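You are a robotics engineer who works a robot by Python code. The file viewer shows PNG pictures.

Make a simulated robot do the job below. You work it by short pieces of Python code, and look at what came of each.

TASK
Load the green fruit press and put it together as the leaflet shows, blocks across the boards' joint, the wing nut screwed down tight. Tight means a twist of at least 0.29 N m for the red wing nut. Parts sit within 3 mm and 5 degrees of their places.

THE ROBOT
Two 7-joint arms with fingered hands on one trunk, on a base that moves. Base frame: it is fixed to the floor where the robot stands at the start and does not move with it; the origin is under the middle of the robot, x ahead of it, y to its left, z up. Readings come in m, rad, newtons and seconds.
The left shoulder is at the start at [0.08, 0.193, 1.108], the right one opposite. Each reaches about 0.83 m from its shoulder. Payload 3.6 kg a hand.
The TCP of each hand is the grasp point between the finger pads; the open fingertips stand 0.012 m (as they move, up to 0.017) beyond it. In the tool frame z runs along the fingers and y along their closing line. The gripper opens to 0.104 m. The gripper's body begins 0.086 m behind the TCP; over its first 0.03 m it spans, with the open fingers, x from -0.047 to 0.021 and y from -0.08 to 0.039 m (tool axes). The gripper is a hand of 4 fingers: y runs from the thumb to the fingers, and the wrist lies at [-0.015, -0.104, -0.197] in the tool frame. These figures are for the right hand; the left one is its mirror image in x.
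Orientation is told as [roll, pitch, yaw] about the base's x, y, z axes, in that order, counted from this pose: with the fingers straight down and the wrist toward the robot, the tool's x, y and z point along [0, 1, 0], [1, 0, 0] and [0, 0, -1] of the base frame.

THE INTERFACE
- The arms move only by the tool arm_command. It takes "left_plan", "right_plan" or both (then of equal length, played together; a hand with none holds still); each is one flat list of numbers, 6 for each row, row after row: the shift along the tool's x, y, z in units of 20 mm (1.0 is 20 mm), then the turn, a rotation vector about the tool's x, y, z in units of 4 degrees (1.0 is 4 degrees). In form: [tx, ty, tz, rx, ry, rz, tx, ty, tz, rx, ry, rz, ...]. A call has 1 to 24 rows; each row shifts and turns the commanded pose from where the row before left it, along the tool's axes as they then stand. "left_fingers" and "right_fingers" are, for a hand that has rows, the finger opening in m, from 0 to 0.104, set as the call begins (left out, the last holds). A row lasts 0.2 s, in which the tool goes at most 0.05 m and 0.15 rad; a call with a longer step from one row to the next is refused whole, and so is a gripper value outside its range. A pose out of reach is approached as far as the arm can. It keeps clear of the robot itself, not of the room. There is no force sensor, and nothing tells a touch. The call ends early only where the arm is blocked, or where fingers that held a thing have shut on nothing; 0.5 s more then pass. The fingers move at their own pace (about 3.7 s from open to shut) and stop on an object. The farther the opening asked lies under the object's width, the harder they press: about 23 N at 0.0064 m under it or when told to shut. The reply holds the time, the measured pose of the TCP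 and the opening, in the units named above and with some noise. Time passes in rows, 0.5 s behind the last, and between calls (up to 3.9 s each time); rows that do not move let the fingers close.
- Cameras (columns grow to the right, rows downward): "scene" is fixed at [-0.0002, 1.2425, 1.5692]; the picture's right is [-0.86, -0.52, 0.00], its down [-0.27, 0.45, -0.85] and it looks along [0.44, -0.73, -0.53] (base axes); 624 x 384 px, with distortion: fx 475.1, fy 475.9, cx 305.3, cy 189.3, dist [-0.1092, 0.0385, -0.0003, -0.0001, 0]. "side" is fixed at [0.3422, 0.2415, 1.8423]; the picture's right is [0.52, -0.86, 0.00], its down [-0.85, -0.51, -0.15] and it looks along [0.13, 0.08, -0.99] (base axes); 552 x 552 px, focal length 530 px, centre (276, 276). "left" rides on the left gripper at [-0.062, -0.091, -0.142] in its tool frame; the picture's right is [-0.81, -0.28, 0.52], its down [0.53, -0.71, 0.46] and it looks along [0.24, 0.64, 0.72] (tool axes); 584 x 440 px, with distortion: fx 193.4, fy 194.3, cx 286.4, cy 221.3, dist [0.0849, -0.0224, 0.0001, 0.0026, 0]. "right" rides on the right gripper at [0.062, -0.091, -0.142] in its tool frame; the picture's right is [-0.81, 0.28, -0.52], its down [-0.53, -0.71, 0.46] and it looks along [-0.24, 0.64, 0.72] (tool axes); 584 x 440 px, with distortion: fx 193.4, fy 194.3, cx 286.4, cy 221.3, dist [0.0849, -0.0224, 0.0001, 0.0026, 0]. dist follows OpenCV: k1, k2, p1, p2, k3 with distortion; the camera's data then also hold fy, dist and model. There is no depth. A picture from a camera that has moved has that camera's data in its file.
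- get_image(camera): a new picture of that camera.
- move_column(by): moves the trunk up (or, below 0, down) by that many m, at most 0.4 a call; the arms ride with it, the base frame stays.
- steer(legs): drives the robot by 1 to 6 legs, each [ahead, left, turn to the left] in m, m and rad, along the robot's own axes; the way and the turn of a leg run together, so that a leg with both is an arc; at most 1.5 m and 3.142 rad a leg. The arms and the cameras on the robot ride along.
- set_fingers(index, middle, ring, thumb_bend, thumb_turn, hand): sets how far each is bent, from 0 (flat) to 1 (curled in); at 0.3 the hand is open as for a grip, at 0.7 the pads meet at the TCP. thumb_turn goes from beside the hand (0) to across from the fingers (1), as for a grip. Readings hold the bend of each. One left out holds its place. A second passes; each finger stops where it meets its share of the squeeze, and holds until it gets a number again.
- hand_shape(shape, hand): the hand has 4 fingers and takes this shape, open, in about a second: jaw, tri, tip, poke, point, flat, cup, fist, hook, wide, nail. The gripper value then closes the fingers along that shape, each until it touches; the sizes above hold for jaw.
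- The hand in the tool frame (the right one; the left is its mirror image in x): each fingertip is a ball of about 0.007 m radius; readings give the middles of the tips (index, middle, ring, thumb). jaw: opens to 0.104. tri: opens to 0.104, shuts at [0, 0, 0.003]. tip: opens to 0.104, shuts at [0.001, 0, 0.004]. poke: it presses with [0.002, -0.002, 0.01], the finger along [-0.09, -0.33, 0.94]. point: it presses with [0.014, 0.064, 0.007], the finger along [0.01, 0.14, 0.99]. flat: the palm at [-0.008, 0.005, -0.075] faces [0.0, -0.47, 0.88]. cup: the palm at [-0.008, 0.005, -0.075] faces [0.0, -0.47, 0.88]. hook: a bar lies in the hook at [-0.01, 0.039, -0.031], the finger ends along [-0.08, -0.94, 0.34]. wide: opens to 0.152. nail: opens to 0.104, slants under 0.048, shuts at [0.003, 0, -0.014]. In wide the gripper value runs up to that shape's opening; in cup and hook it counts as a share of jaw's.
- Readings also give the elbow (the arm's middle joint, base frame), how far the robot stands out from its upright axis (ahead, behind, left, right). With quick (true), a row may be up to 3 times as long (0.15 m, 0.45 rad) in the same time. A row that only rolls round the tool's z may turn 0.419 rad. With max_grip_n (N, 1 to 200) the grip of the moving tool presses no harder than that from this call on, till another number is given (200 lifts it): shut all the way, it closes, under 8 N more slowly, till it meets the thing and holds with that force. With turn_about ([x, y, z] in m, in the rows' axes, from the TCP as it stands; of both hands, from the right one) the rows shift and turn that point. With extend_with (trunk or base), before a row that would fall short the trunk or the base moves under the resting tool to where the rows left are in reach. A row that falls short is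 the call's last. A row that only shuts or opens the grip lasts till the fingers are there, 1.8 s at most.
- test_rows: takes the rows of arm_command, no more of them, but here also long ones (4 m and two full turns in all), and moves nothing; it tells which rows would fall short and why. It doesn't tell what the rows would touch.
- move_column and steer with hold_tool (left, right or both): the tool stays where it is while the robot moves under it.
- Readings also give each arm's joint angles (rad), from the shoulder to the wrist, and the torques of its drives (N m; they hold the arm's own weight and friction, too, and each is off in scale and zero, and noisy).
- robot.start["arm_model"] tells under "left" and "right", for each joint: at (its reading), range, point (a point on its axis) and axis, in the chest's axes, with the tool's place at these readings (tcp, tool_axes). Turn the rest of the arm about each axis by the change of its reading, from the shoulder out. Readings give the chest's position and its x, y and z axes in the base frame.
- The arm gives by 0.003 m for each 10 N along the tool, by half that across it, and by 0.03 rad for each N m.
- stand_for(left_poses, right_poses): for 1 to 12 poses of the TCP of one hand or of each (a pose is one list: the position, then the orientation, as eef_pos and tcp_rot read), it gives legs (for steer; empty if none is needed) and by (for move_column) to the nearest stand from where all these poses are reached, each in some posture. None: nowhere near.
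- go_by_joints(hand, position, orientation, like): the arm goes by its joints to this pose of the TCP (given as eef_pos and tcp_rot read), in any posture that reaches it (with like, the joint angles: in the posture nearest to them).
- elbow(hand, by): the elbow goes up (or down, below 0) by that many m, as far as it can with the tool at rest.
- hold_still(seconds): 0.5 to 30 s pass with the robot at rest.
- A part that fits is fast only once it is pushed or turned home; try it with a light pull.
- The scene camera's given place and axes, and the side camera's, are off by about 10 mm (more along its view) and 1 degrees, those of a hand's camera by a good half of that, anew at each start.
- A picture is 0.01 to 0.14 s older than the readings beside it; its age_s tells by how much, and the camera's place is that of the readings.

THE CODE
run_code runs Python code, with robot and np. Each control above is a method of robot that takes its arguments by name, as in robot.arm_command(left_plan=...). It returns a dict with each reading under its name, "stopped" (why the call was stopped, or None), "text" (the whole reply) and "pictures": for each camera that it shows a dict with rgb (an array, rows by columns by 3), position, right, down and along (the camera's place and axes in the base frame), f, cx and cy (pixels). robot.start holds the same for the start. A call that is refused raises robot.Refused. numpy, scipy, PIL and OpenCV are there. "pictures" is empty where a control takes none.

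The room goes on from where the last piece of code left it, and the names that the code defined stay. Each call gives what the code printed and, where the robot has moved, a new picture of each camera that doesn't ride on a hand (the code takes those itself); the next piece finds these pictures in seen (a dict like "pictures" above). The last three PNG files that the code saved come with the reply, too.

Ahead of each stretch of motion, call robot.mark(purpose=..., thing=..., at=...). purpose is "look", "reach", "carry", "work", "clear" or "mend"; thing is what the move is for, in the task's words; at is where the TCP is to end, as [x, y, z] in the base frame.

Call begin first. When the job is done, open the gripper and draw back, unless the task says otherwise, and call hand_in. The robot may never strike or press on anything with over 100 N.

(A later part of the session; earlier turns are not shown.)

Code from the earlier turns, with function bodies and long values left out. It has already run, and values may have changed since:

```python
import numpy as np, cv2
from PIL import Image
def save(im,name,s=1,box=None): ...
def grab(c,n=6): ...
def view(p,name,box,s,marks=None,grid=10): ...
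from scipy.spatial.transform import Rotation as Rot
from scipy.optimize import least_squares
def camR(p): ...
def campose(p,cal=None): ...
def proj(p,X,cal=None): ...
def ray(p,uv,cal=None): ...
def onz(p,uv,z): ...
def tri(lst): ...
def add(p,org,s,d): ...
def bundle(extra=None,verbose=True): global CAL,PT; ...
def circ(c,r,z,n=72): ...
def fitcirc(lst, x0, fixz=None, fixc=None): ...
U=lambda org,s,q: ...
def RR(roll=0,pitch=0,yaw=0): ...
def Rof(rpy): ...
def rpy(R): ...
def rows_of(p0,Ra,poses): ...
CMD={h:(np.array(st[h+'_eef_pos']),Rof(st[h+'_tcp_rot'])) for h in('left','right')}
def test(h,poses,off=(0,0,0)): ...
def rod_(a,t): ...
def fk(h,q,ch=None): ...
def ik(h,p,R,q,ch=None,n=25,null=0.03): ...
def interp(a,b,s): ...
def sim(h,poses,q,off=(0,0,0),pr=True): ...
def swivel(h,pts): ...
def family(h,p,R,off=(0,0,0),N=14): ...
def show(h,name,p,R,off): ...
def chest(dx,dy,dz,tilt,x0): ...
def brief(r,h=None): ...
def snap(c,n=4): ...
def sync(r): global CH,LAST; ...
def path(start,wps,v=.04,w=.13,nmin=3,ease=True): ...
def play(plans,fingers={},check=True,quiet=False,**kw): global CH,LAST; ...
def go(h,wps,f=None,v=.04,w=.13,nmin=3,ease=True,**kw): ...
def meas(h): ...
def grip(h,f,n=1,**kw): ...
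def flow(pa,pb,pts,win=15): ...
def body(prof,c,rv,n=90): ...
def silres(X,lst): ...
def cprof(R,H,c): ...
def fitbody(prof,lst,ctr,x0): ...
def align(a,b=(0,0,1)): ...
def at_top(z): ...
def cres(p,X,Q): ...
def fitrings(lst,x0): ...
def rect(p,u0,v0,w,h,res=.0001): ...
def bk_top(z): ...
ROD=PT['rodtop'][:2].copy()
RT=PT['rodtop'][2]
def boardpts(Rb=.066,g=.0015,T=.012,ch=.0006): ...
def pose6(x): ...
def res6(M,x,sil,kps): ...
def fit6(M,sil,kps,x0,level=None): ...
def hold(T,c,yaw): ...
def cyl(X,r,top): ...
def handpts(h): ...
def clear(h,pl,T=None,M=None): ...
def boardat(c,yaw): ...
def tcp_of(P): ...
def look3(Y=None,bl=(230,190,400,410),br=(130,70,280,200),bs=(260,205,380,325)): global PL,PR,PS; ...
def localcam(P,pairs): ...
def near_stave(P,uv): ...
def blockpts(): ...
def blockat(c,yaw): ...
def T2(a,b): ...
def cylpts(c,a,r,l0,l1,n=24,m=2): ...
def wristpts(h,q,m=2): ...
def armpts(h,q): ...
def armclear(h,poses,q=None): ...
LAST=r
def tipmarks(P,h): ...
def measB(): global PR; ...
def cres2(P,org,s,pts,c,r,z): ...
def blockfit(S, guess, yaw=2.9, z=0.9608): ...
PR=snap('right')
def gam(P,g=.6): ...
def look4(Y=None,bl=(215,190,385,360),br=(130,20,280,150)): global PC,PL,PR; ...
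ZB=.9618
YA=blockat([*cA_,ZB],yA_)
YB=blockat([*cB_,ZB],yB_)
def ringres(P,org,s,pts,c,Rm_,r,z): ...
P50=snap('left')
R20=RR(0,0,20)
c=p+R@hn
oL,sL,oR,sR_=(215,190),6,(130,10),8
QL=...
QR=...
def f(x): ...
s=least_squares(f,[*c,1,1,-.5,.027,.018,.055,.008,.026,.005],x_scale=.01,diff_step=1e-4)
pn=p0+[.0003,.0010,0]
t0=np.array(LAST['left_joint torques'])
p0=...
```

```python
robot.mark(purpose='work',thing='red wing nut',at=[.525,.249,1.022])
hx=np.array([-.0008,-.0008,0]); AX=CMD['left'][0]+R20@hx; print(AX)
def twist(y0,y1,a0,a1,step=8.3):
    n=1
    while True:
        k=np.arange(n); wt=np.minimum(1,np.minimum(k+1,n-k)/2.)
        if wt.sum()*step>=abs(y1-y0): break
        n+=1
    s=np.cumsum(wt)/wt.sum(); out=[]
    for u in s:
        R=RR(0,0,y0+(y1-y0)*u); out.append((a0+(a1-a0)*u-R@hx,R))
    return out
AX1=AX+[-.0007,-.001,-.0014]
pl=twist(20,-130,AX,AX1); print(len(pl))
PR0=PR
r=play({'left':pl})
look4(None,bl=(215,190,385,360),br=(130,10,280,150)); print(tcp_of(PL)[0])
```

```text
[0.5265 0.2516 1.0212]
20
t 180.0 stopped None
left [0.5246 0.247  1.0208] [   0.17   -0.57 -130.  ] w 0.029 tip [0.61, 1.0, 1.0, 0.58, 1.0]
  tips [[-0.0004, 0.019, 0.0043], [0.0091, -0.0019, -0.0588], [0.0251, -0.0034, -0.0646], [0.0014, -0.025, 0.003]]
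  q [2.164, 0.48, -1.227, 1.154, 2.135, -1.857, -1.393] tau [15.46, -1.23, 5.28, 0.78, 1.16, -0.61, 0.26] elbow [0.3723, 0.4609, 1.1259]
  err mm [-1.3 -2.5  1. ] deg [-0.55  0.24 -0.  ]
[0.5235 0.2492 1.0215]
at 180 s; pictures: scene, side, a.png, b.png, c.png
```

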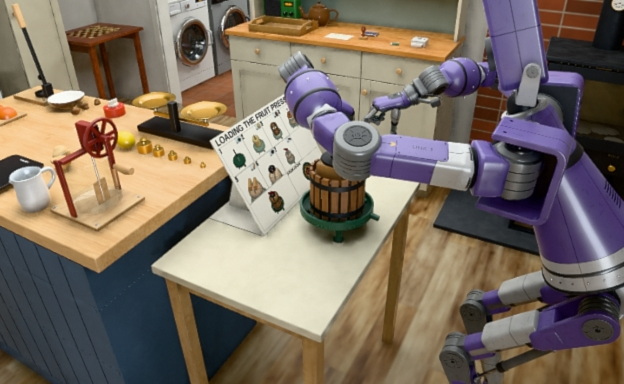

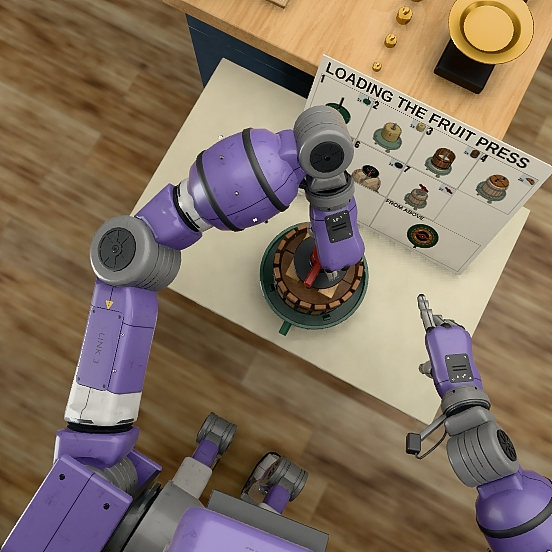

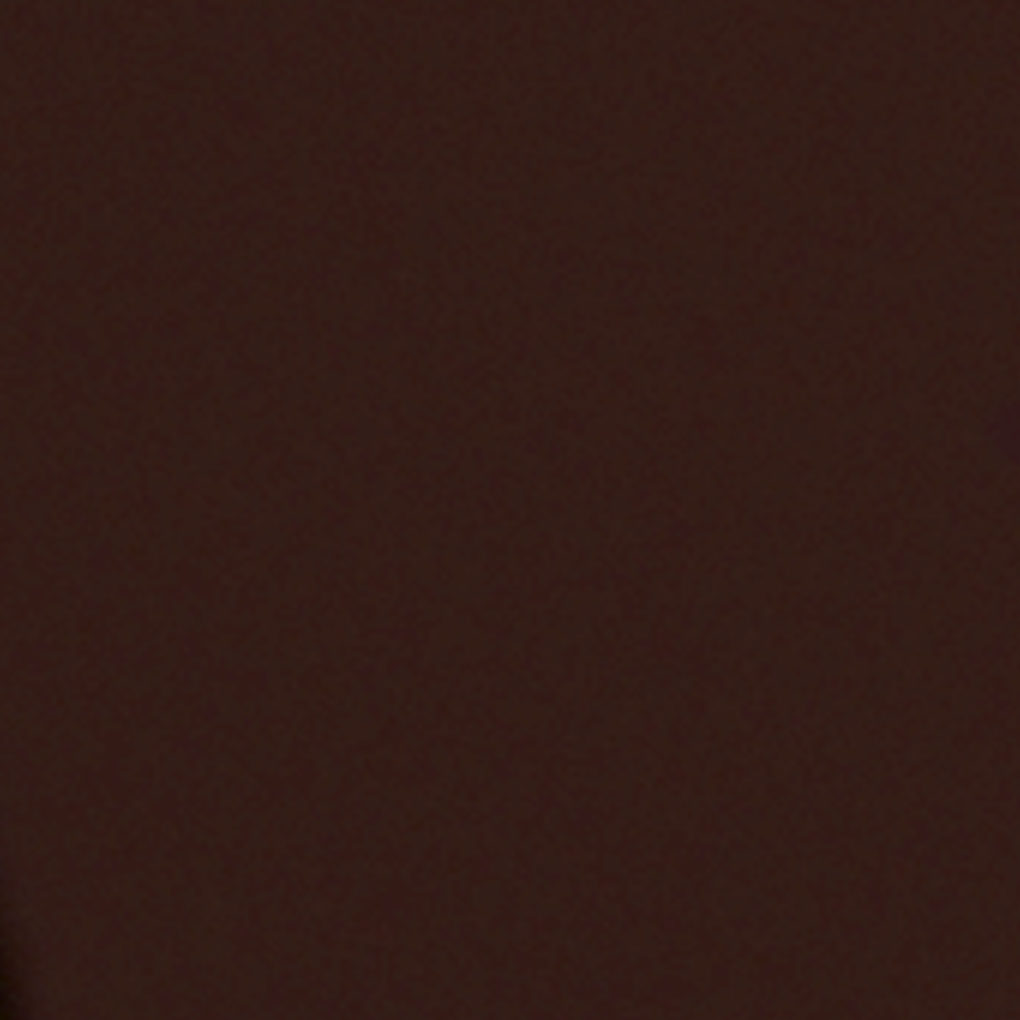

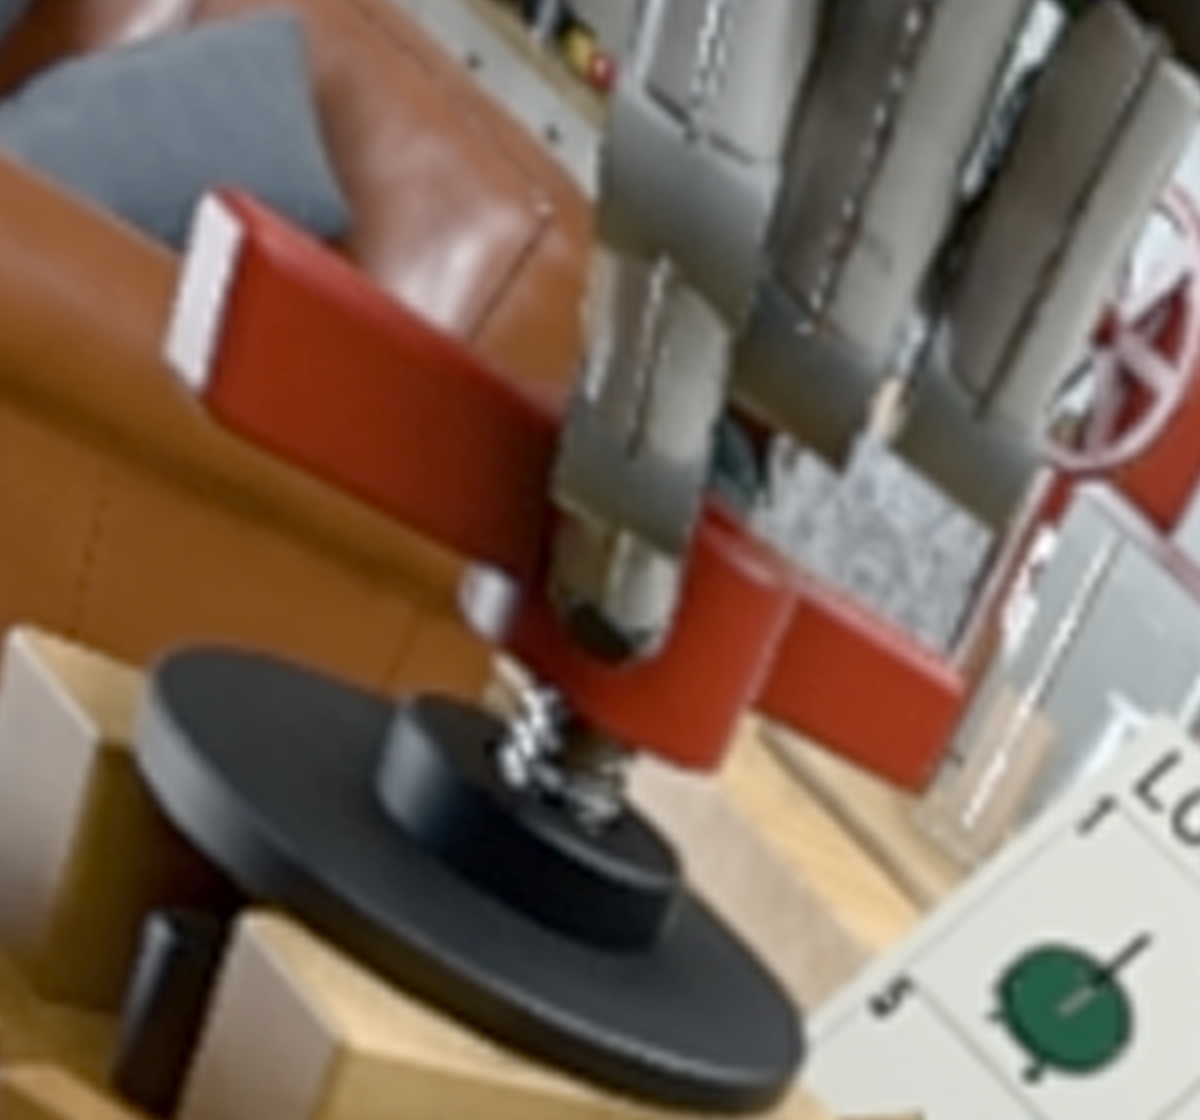

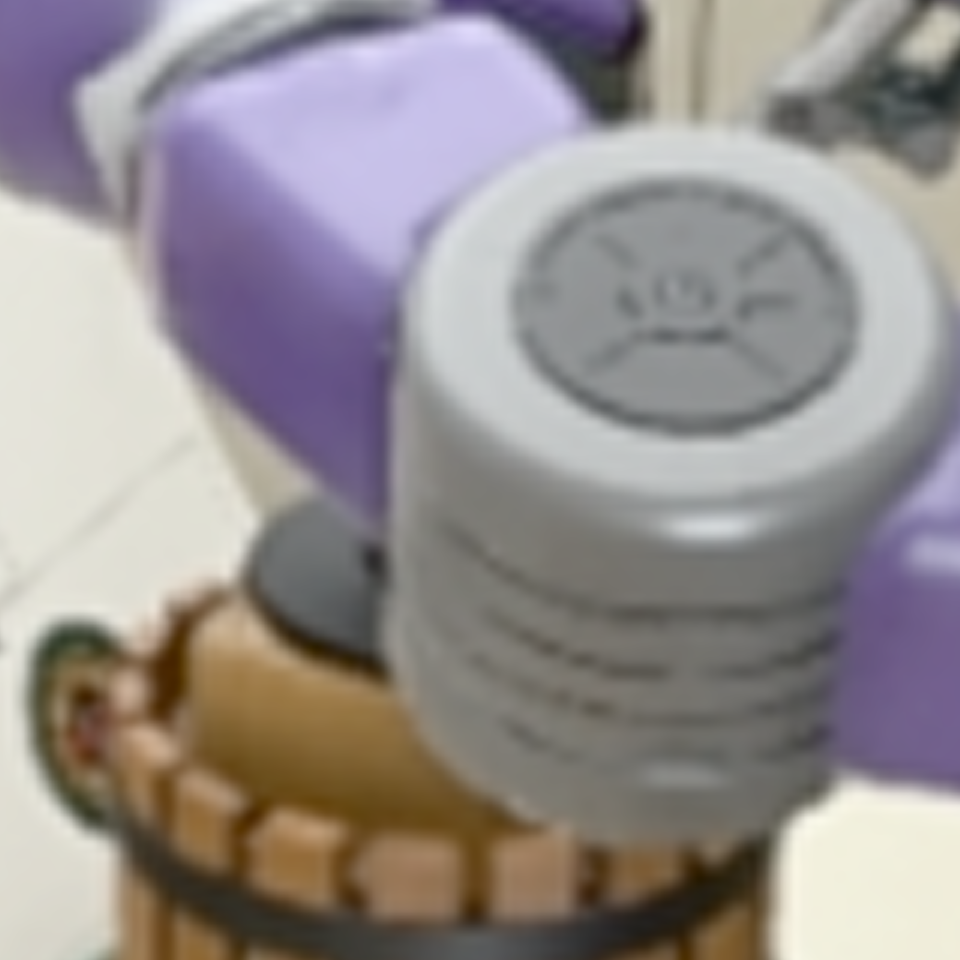

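```python
PR1=PR; t0=np.array(LAST['left_joint torques'])
p0,R=CMD['left']
r=play({'left':[(p0+[0,0,.002],R),(p0+[0,0,.004],R)]},check=False)
print(np.array(r['left_joint torques'])-t0)
PR=snap('right'); view(gam(PR,.7),'b.png',(130,10,280,150),8)
pts=np.array([U((130,10),8,q) for q in [(203,395),(212,190),(920,792),(960,690),(712,770),(19,623),(252,910),(346,1044),(800,1040),(410,700)]])
print((flow(PR1,PR,pts)-pts).round(2))
```

```text
t 180.8 stopped None
left [0.5249 0.2473 1.022 ] [  -0.17    0.17 -130.35] w 0.0274 tip [0.6, 1.0, 1.0, 0.58, 1.0]
  tips [[-0.0004, 0.019, 0.0043], [0.0091, -0.0019, -0.0588], [0.0251, -0.0034, -0.0646], [0.0014, -0.025, 0.003]]
  q [2.169, 0.475, -1.23, 1.152, 2.129, -1.864, -1.391] tau [17.27, -0.49, 6.98, 0.95, 1.53, -0.6, 0.26] elbow [0.3707, 0.4628, 1.1275]
  err mm [-1.  -2.2 -1.8] deg [ 0.24  0.02 -0.35]
[1.81 0.74 1.7  0.17 0.37 0.01 0.  ]
[[-155.73  -60.11]
 [-156.89  -34.47]
 [-245.03 -109.2 ]
 [-249.94  -96.6 ]
 [-219.19 -106.69]
 [-132.63  -88.26]
 [-161.81 -124.16]
 [-173.39 -140.85]
 [-230.09 -140.37]
 [-181.43  -97.89]]
at 181 s; pictures: scene, side, b.png
```

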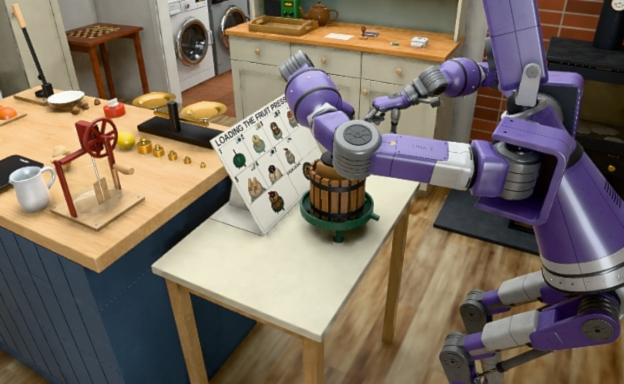

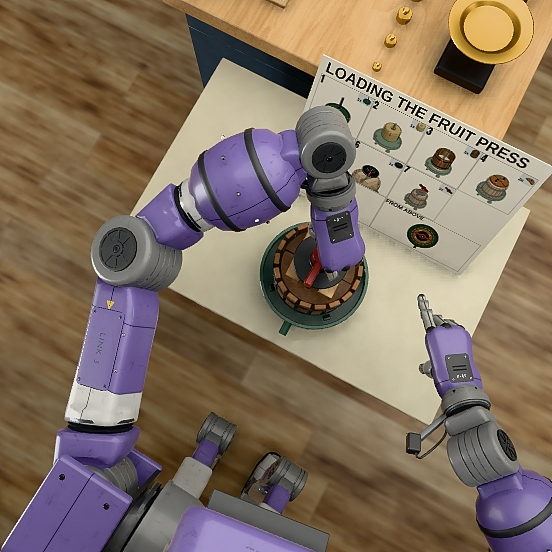

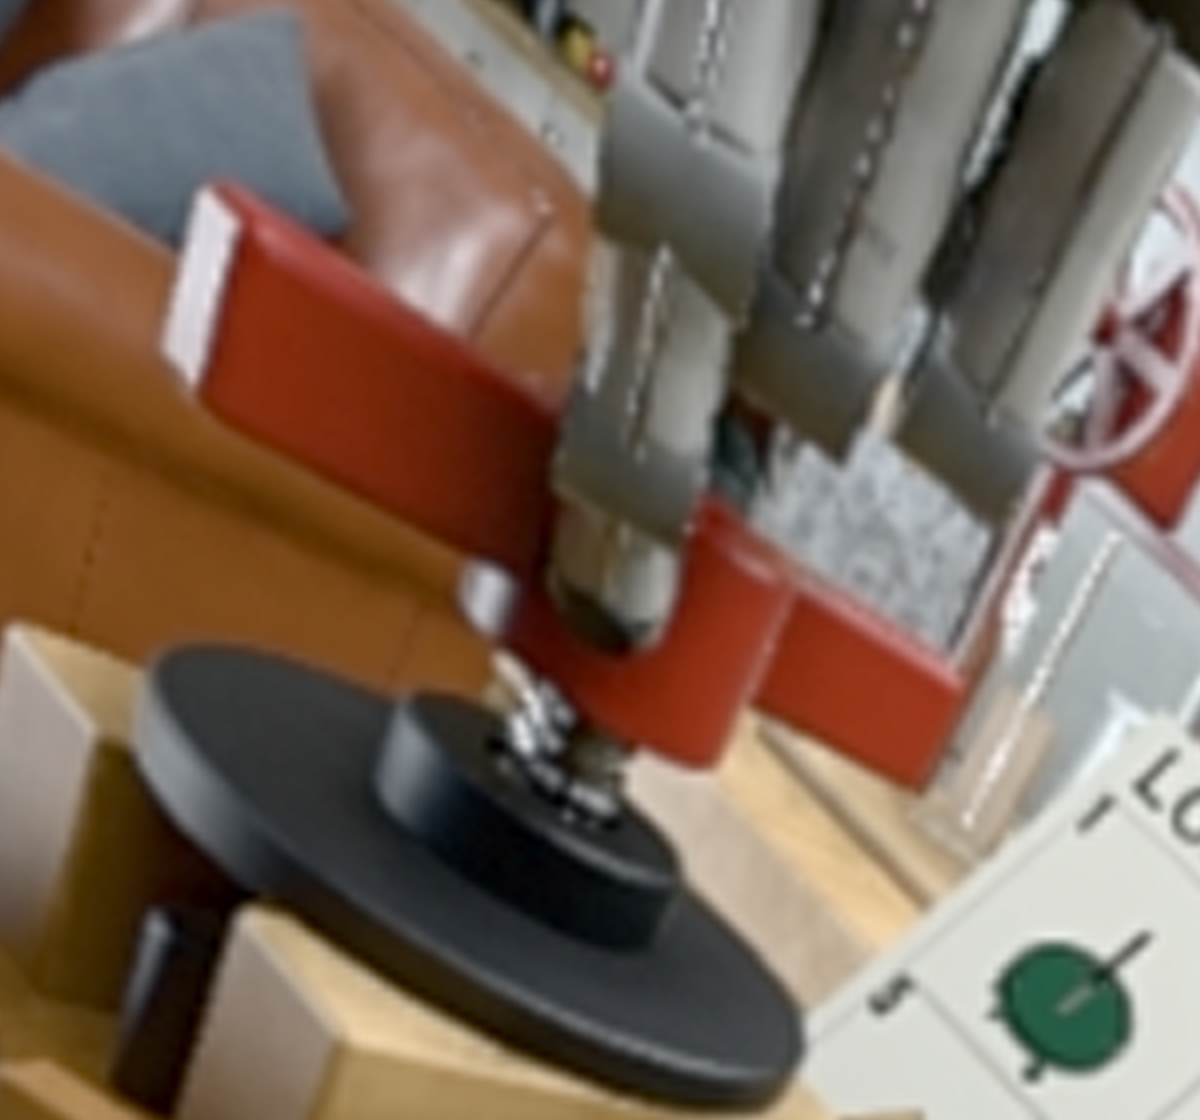

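```python
bg=np.array([U((130,10),8,q) for q in [(1105,330),(350,225),(300,10),(1060,1005),(598,68)]])
print(flow(PR1,PR,pts).round(2)); print(flow(PR1,PR,bg).round(2)); print(flow(PR0,PR1,pts[5:]).round(2),flow(PR0,PR1,bg).round(2))
Cc=snap('scene',8); view(gam(Cc,.7),'a.png',(290,170,390,260),11)
view(gam(PR,.7),'b.png',(0,0,400,400),3)
view(gam(P50,.7),'c.png',(280,60,584,440),3)
```

```text
[[-0.35 -0.74]
 [-0.39 -0.72]
 [-0.03 -0.2 ]
 [ 0.06 -0.35]
 [-0.19 -0.44]
 [-0.25 -0.39]
 [-0.31 -0.41]
 [-0.14 -0.35]
 [-0.09 -0.37]
 [-0.18 -0.39]]
[[-0.01 -0.33]
 [ 0.01 -0.19]
 [-0.11 -0.23]
 [-0.01 -0.26]
 [-0.09 -0.51]]
[[-0.51  0.21]
 [-0.36  0.3 ]
 [-0.5   0.2 ]
 [-0.24  0.26]
 [-0.3   0.38]] [[ 0.58  0.5 ]
 [17.41 17.42]
 [-0.01 -0.11]
 [-0.15  0.15]
 [-1.54 -7.67]]
at 181 s; pictures: a.png, b.png, c.png
```

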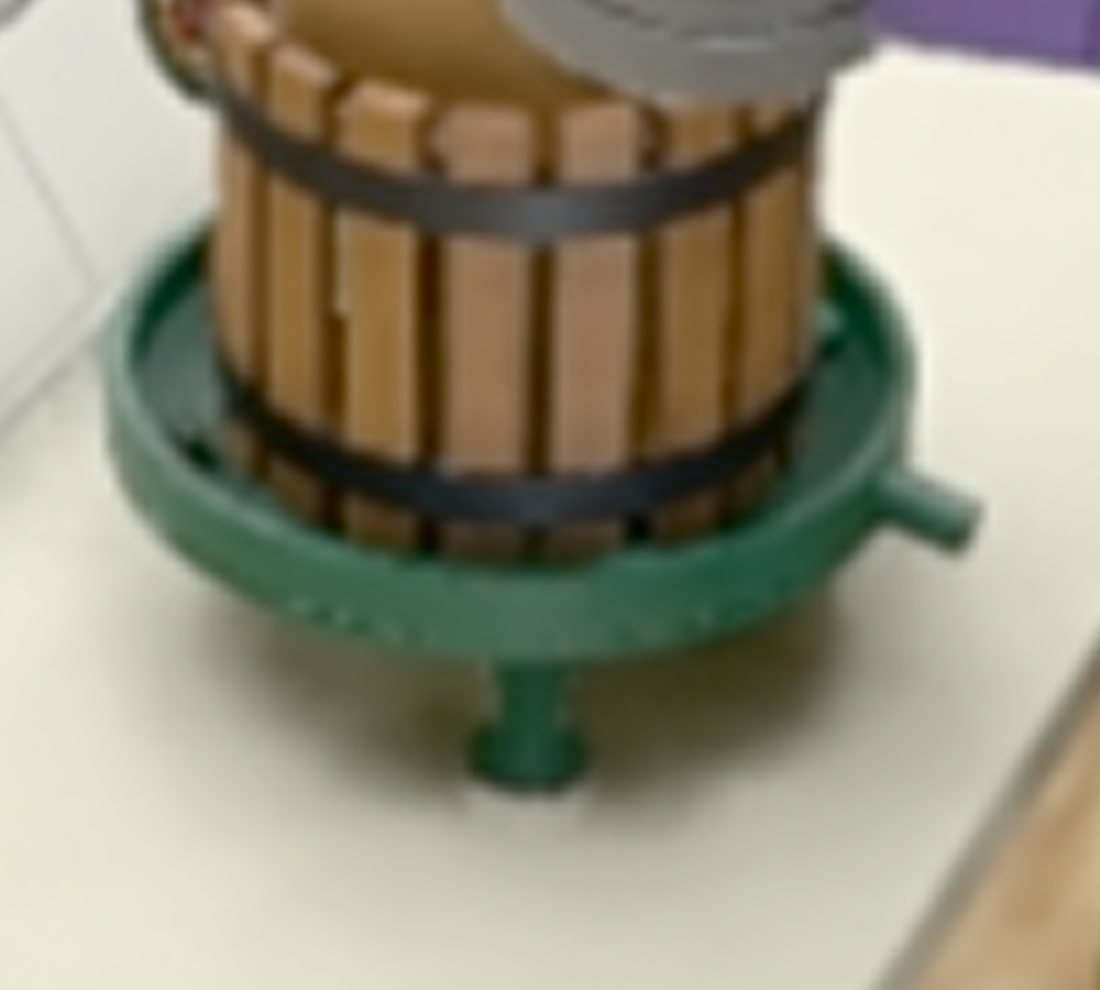

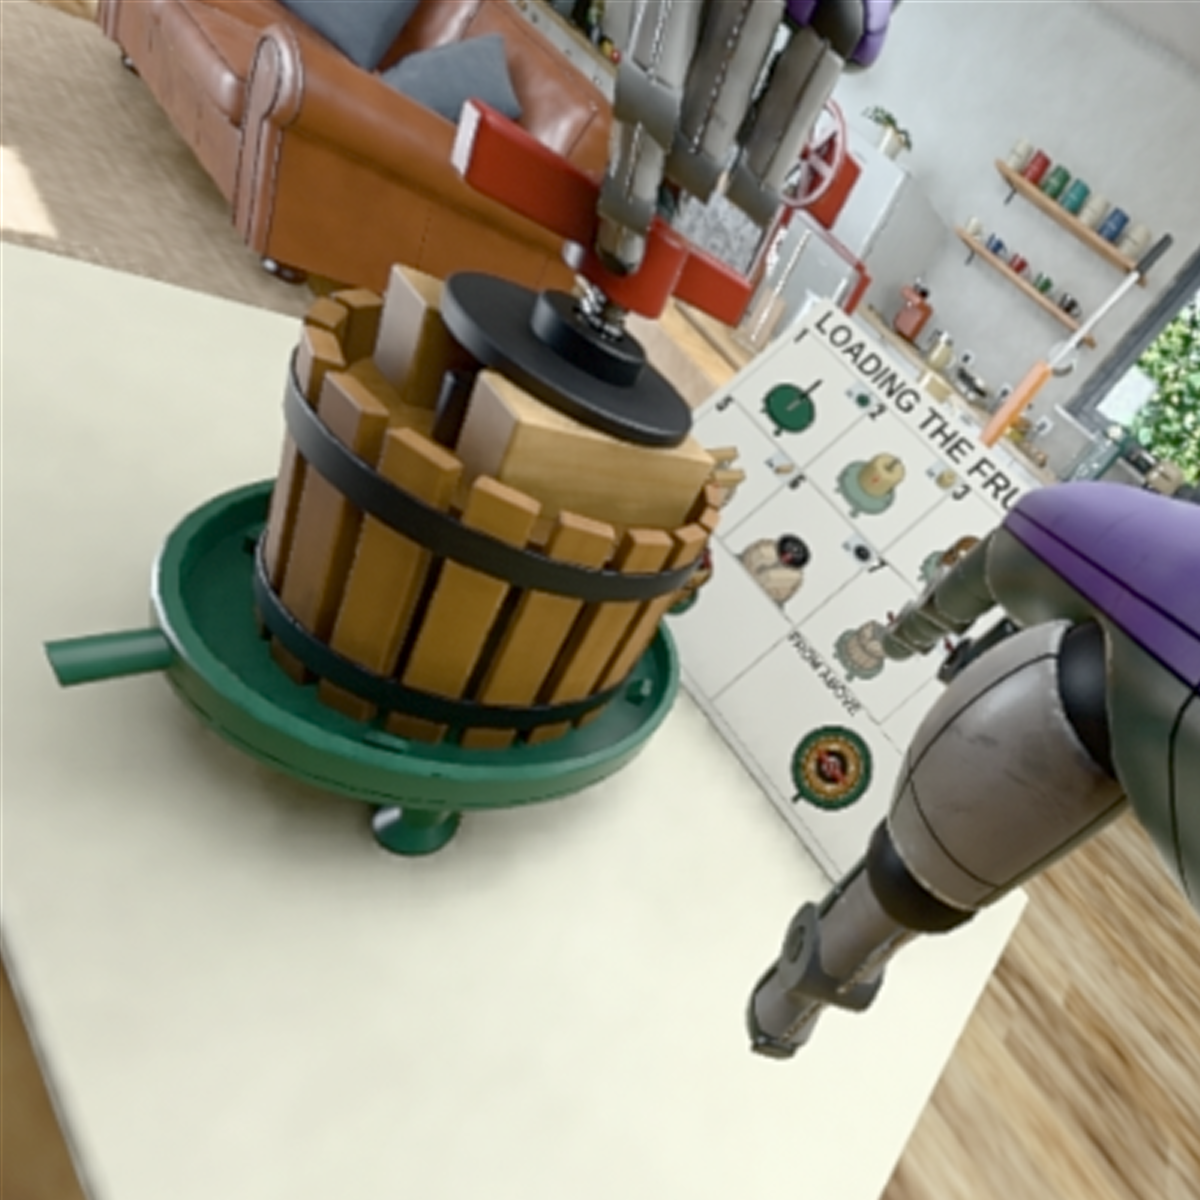

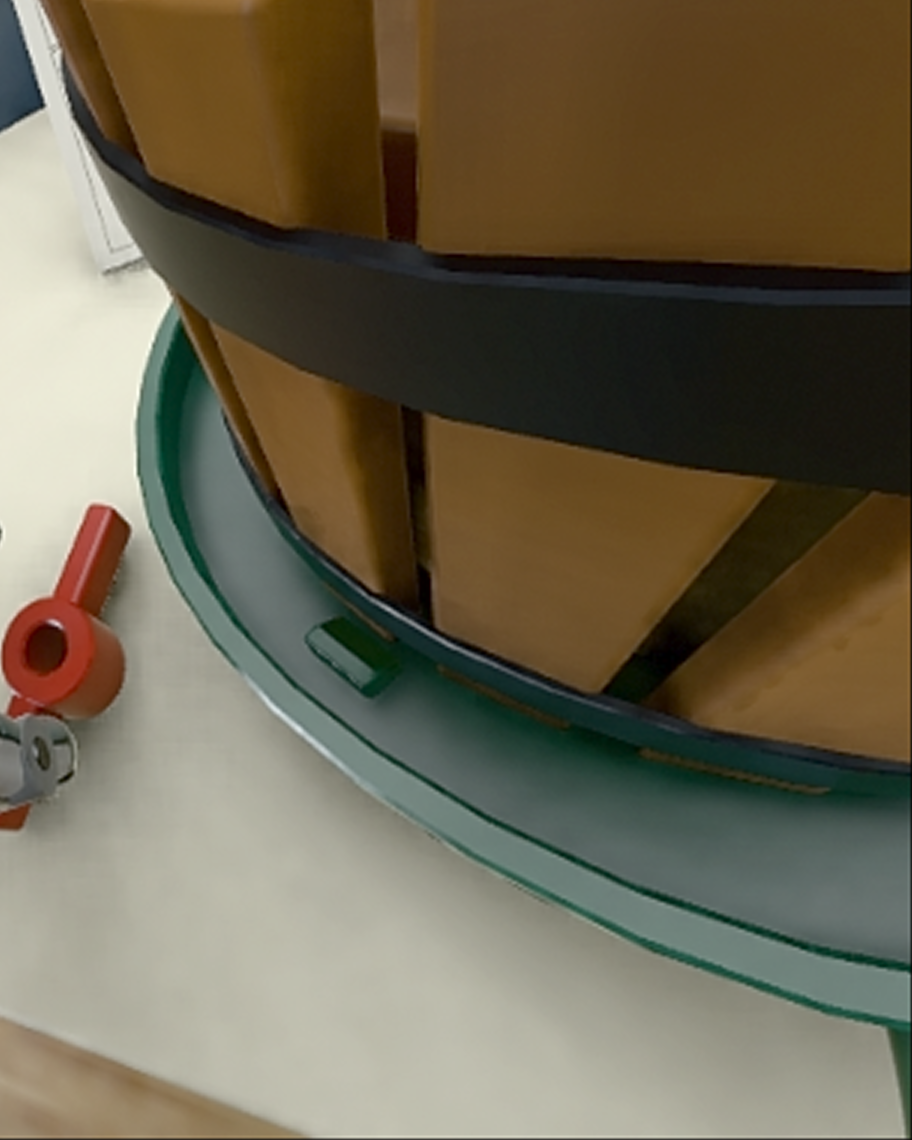

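```python
from scipy.optimize import minimize
# reference calibration of the right camera on the blocks in PR0, carried on by tracking the basket staves
oR,sR_=(130,10),8
QR0=localcam(PR0,[(X,U(oR,sR_,q)) for X,q in [(YA[3],(19,623)),(YA[2],(103,738)),(YB[3],(252,910)),(YB[2],(346,1044)),(np.r_[ROD,.995],(580,718))]])
SUV=np.array([(480,476),(530,505),(558,510),(614,530),(628,530),(672,540),(390,427),(462,465),(330,370),(385,415),(302,326),(340,362),(48,643),(62,685)])/3.
SX=np.array([onz(QR0,uv,.9415 if i<12 else .805) for i,uv in enumerate(SUV)])
def rcam(P):
    d=flow(PR0,P,SUV); 
    def f(x):
        Q=dict(QR0); Q['position']=np.array(QR0['position'])+x; return np.r_[(proj(Q,SX)-SUV-d).ravel(),x/.01]
    s=least_squares(f,np.zeros(3),x_scale=.001,loss='soft_l1',f_scale=.2); Q=dict(QR0); Q['position']=np.array(QR0['position'])+s.x; Q['rgb']=P['rgb']; return Q
def redmask(P):
    im=P['rgb'].astype(float); ratio=(im[...,0]+6)/(im[...,1]+6); return np.clip((ratio-2.9)/1.2,0,1)
def nutparts(z,yaw,c=None):
    c=np.r_[ROD if c is None else c,z]; M=Rot.from_euler('z',yaw,degrees=True).as_matrix()
    hub=np.r_[circ((0,0),.018,0,32),circ((0,0),.018,.0267,32)]; w=np.array([[x,y,zz] for x in(-.0547,.0547) for y in(-.005,.005) for zz in(.009,.0263)])
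    return [c+hub,c+w@M.T]
def outline(Q,parts,box,s,name,g=.7):
    out=view(gam(Q,g),name,box,s)
    for X in parts:
        uv=(proj(Q,X)-box[:2])*s; h=cv2.convexHull(uv.astype(np.float32)); cv2.polylines(out,[np.round(h*16).astype(np.int32)],True,(0,255,255),1,cv2.LINE_AA,4)
    Image.fromarray(out).save(name)
def platemodel(zb,c=None):
    c=ROD if c is None else c
    return [np.r_[circ(c,.046,zb,48),circ(c,.046,zb+.008,48)],np.r_[circ(c,.02,zb+.008,32),circ(c,.02,zb+.022,32)],circ(c,.02,zb+.022,32)]
Q0=rcam(PR0); Q1=rcam(PR1); Q2=rcam(PR)
print(Q1['position']-Q0['position'],Q2['position']-Q0['position'])
outline(Q0,nutparts(.9995,-28)+platemodel(ZB),(130,10,280,150),8,'a.png'); outline(Q1,nutparts(.9975,-178)+platemodel(ZB),(130,10,280,150),8,'b.png')
view((redmask(PR)*255).astype(np.uint8),'c.png',(130,10,280,150),5)
```

```text
cam shift [-0.0015 -0.     -0.0008] [-0.6  0.2  0.5  0.2 -0.8  0.3  0.5 -0.4  0.2 -0.3 -0.5 -0.  -0.3]
[0.0004 0.0003 0.0002] [ 0.0006  0.0001 -0.    ]
at 181 s; pictures: a.png, b.png, c.png
```

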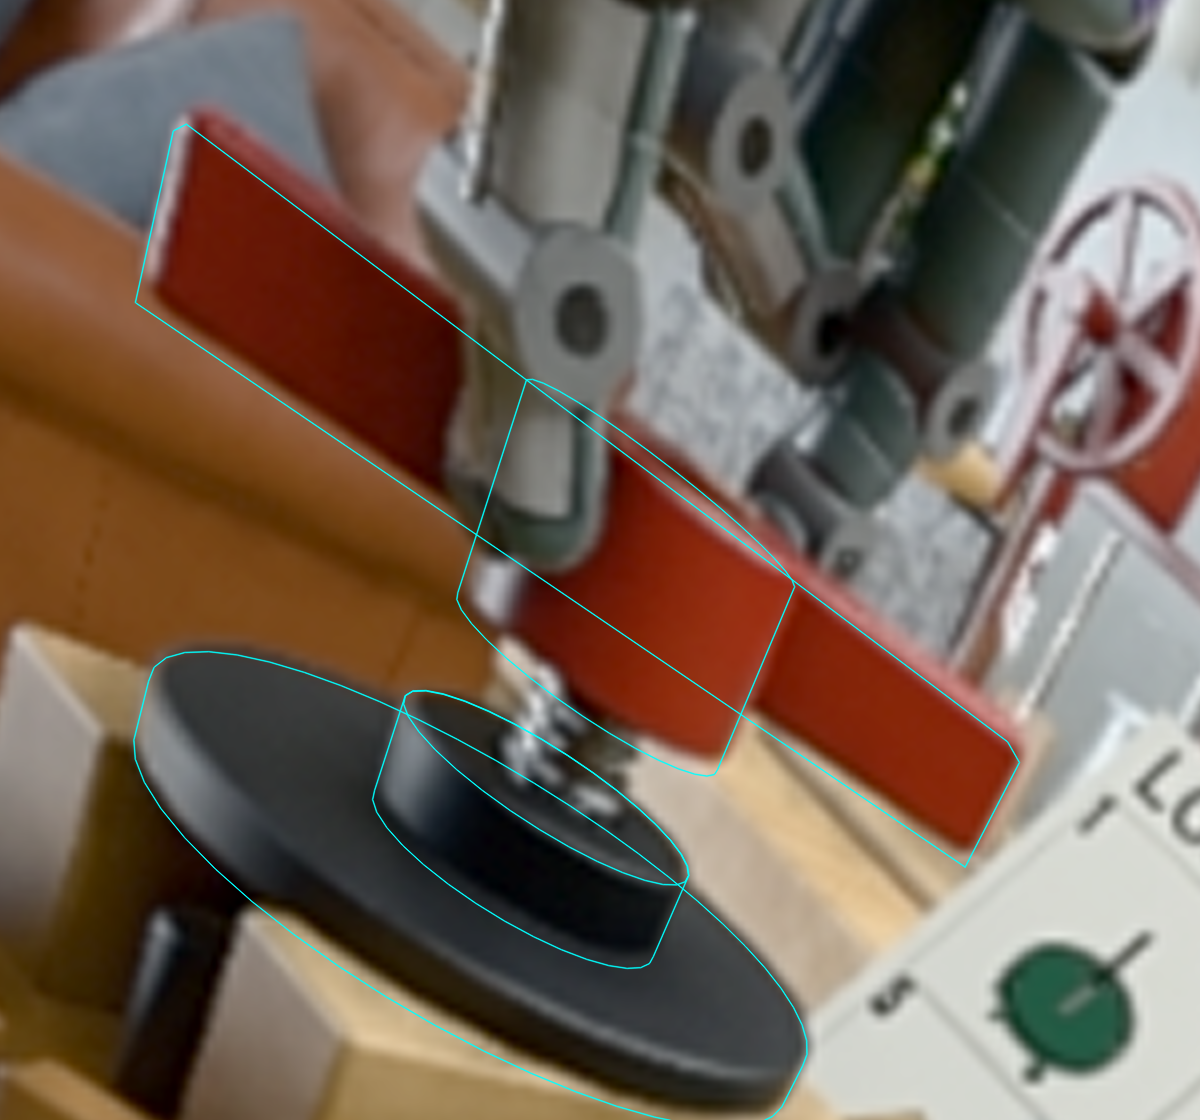

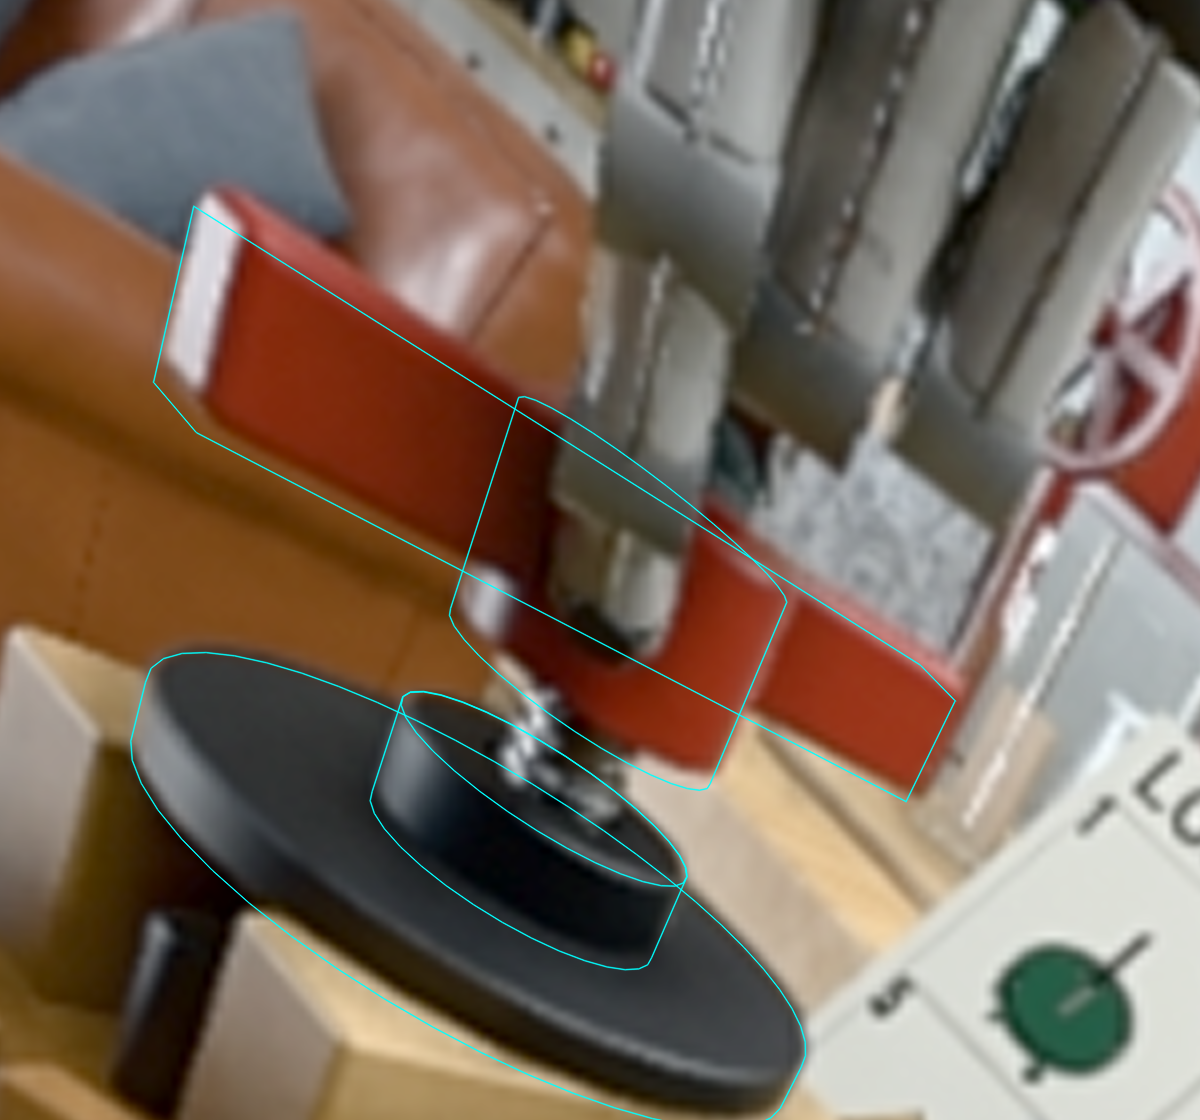

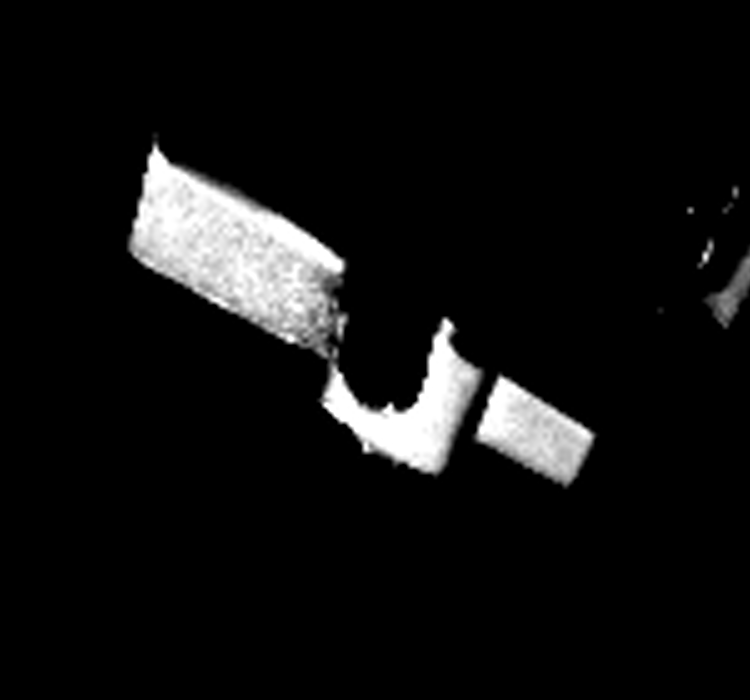

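```python
p0,R=CMD['left']; RK=RR(0,0,-55)
def pol(az,r_,z): return np.array([ROD[0]+r_*np.cos(np.radians(az)),ROD[1]+r_*np.sin(np.radians(az)),z])
robot.mark(purpose='reach',thing='red wing nut',at=[float(v) for v in pol(40,.042,1.02)])
r=play({'left':[(p0-[0,0,.001],R),(p0-[0,0,.002],R)]},{'left':.048},check=False)
r=go('left',[(p0+[0,0,.022],R),(pol(95,.018,1.054),RR(0,0,-100)),(pol(95,.042,1.052),RK)],v=.03,w=.14)
r=robot.hand_shape(shape='poke',hand='left'); LAST=r; brief(r,'left')
look4(None,bl=(200,170,400,370),br=(130,0,280,140))
Q=rcam(PR); outline(Q,nutparts(.9997,-178),(130,0,280,140),8,'b.png')
PS=snap('side'); outline(PS,nutparts(.9997,-178),(260,205,380,325),9,'c.png',1)
```

```text
t 181.7 stopped None
left [0.5239 0.2483 1.0215] [  -0.11    0.11 -130.23] w 0.0334 tip [0.57, 1.0, 1.0, 0.55, 1.0]
  tips [[0.0001, 0.0231, 0.0043], [0.0091, -0.0019, -0.0588], [0.0251, -0.0034, -0.0646], [0.0011, -0.0279, 0.0032]]
  q [2.164, 0.476, -1.229, 1.157, 2.126, -1.861, -1.389] tau [15.95, 0.62, 5.85, 0.7, 0.66, -0.16, 0.22] elbow [0.3695, 0.463, 1.1281]
  err mm [-2.  -1.2 -0.3] deg [ 0.16  0.01 -0.23]
t 184.6 stopped None
left [0.5199 0.2898 1.0521] [ -0.17   0.11 -54.83] w 0.047 tip [0.51, 0.93, 0.95, 0.52, 1.0]
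  tips [[0.0001, 0.0312, 0.0035], [0.0087, -0.0037, -0.0474], [0.0257, -0.0067, -0.0559], [0.0003, -0.0317, 0.0035]]
  q [2.262, 0.932, -1.288, 1.805, 1.773, -1.285, -0.04] tau [12.33, -0.19, 7.0, -1.22, 0.18, 0.35, 0.16] elbow [0.2876, 0.5786, 1.1429]
  err mm [-1.2 -1.1  0.1] deg [-0.01  0.21  0.17]
t 186.2 stopped None
left [0.5199 0.2899 1.0519] [ -0.17   0.06 -55.06] w 0.0 poke [0.7, 0.91, 0.92, 1.0, 0.94]
  tips [[-0.0013, 0.0036, 0.0041], [0.0087, -0.004, -0.0452], [0.0247, -0.0068, -0.0502], [-0.0104, -0.0007, -0.0363]]
  q [2.262, 0.932, -1.288, 1.805, 1.775, -1.285, -0.044] tau [12.74, -0.11, 7.07, -1.15, 0.06, 0.24, 0.18] elbow [0.2876, 0.5786, 1.1429]
at 186 s; pictures: scene, side, a.png, b.png, c.png
```

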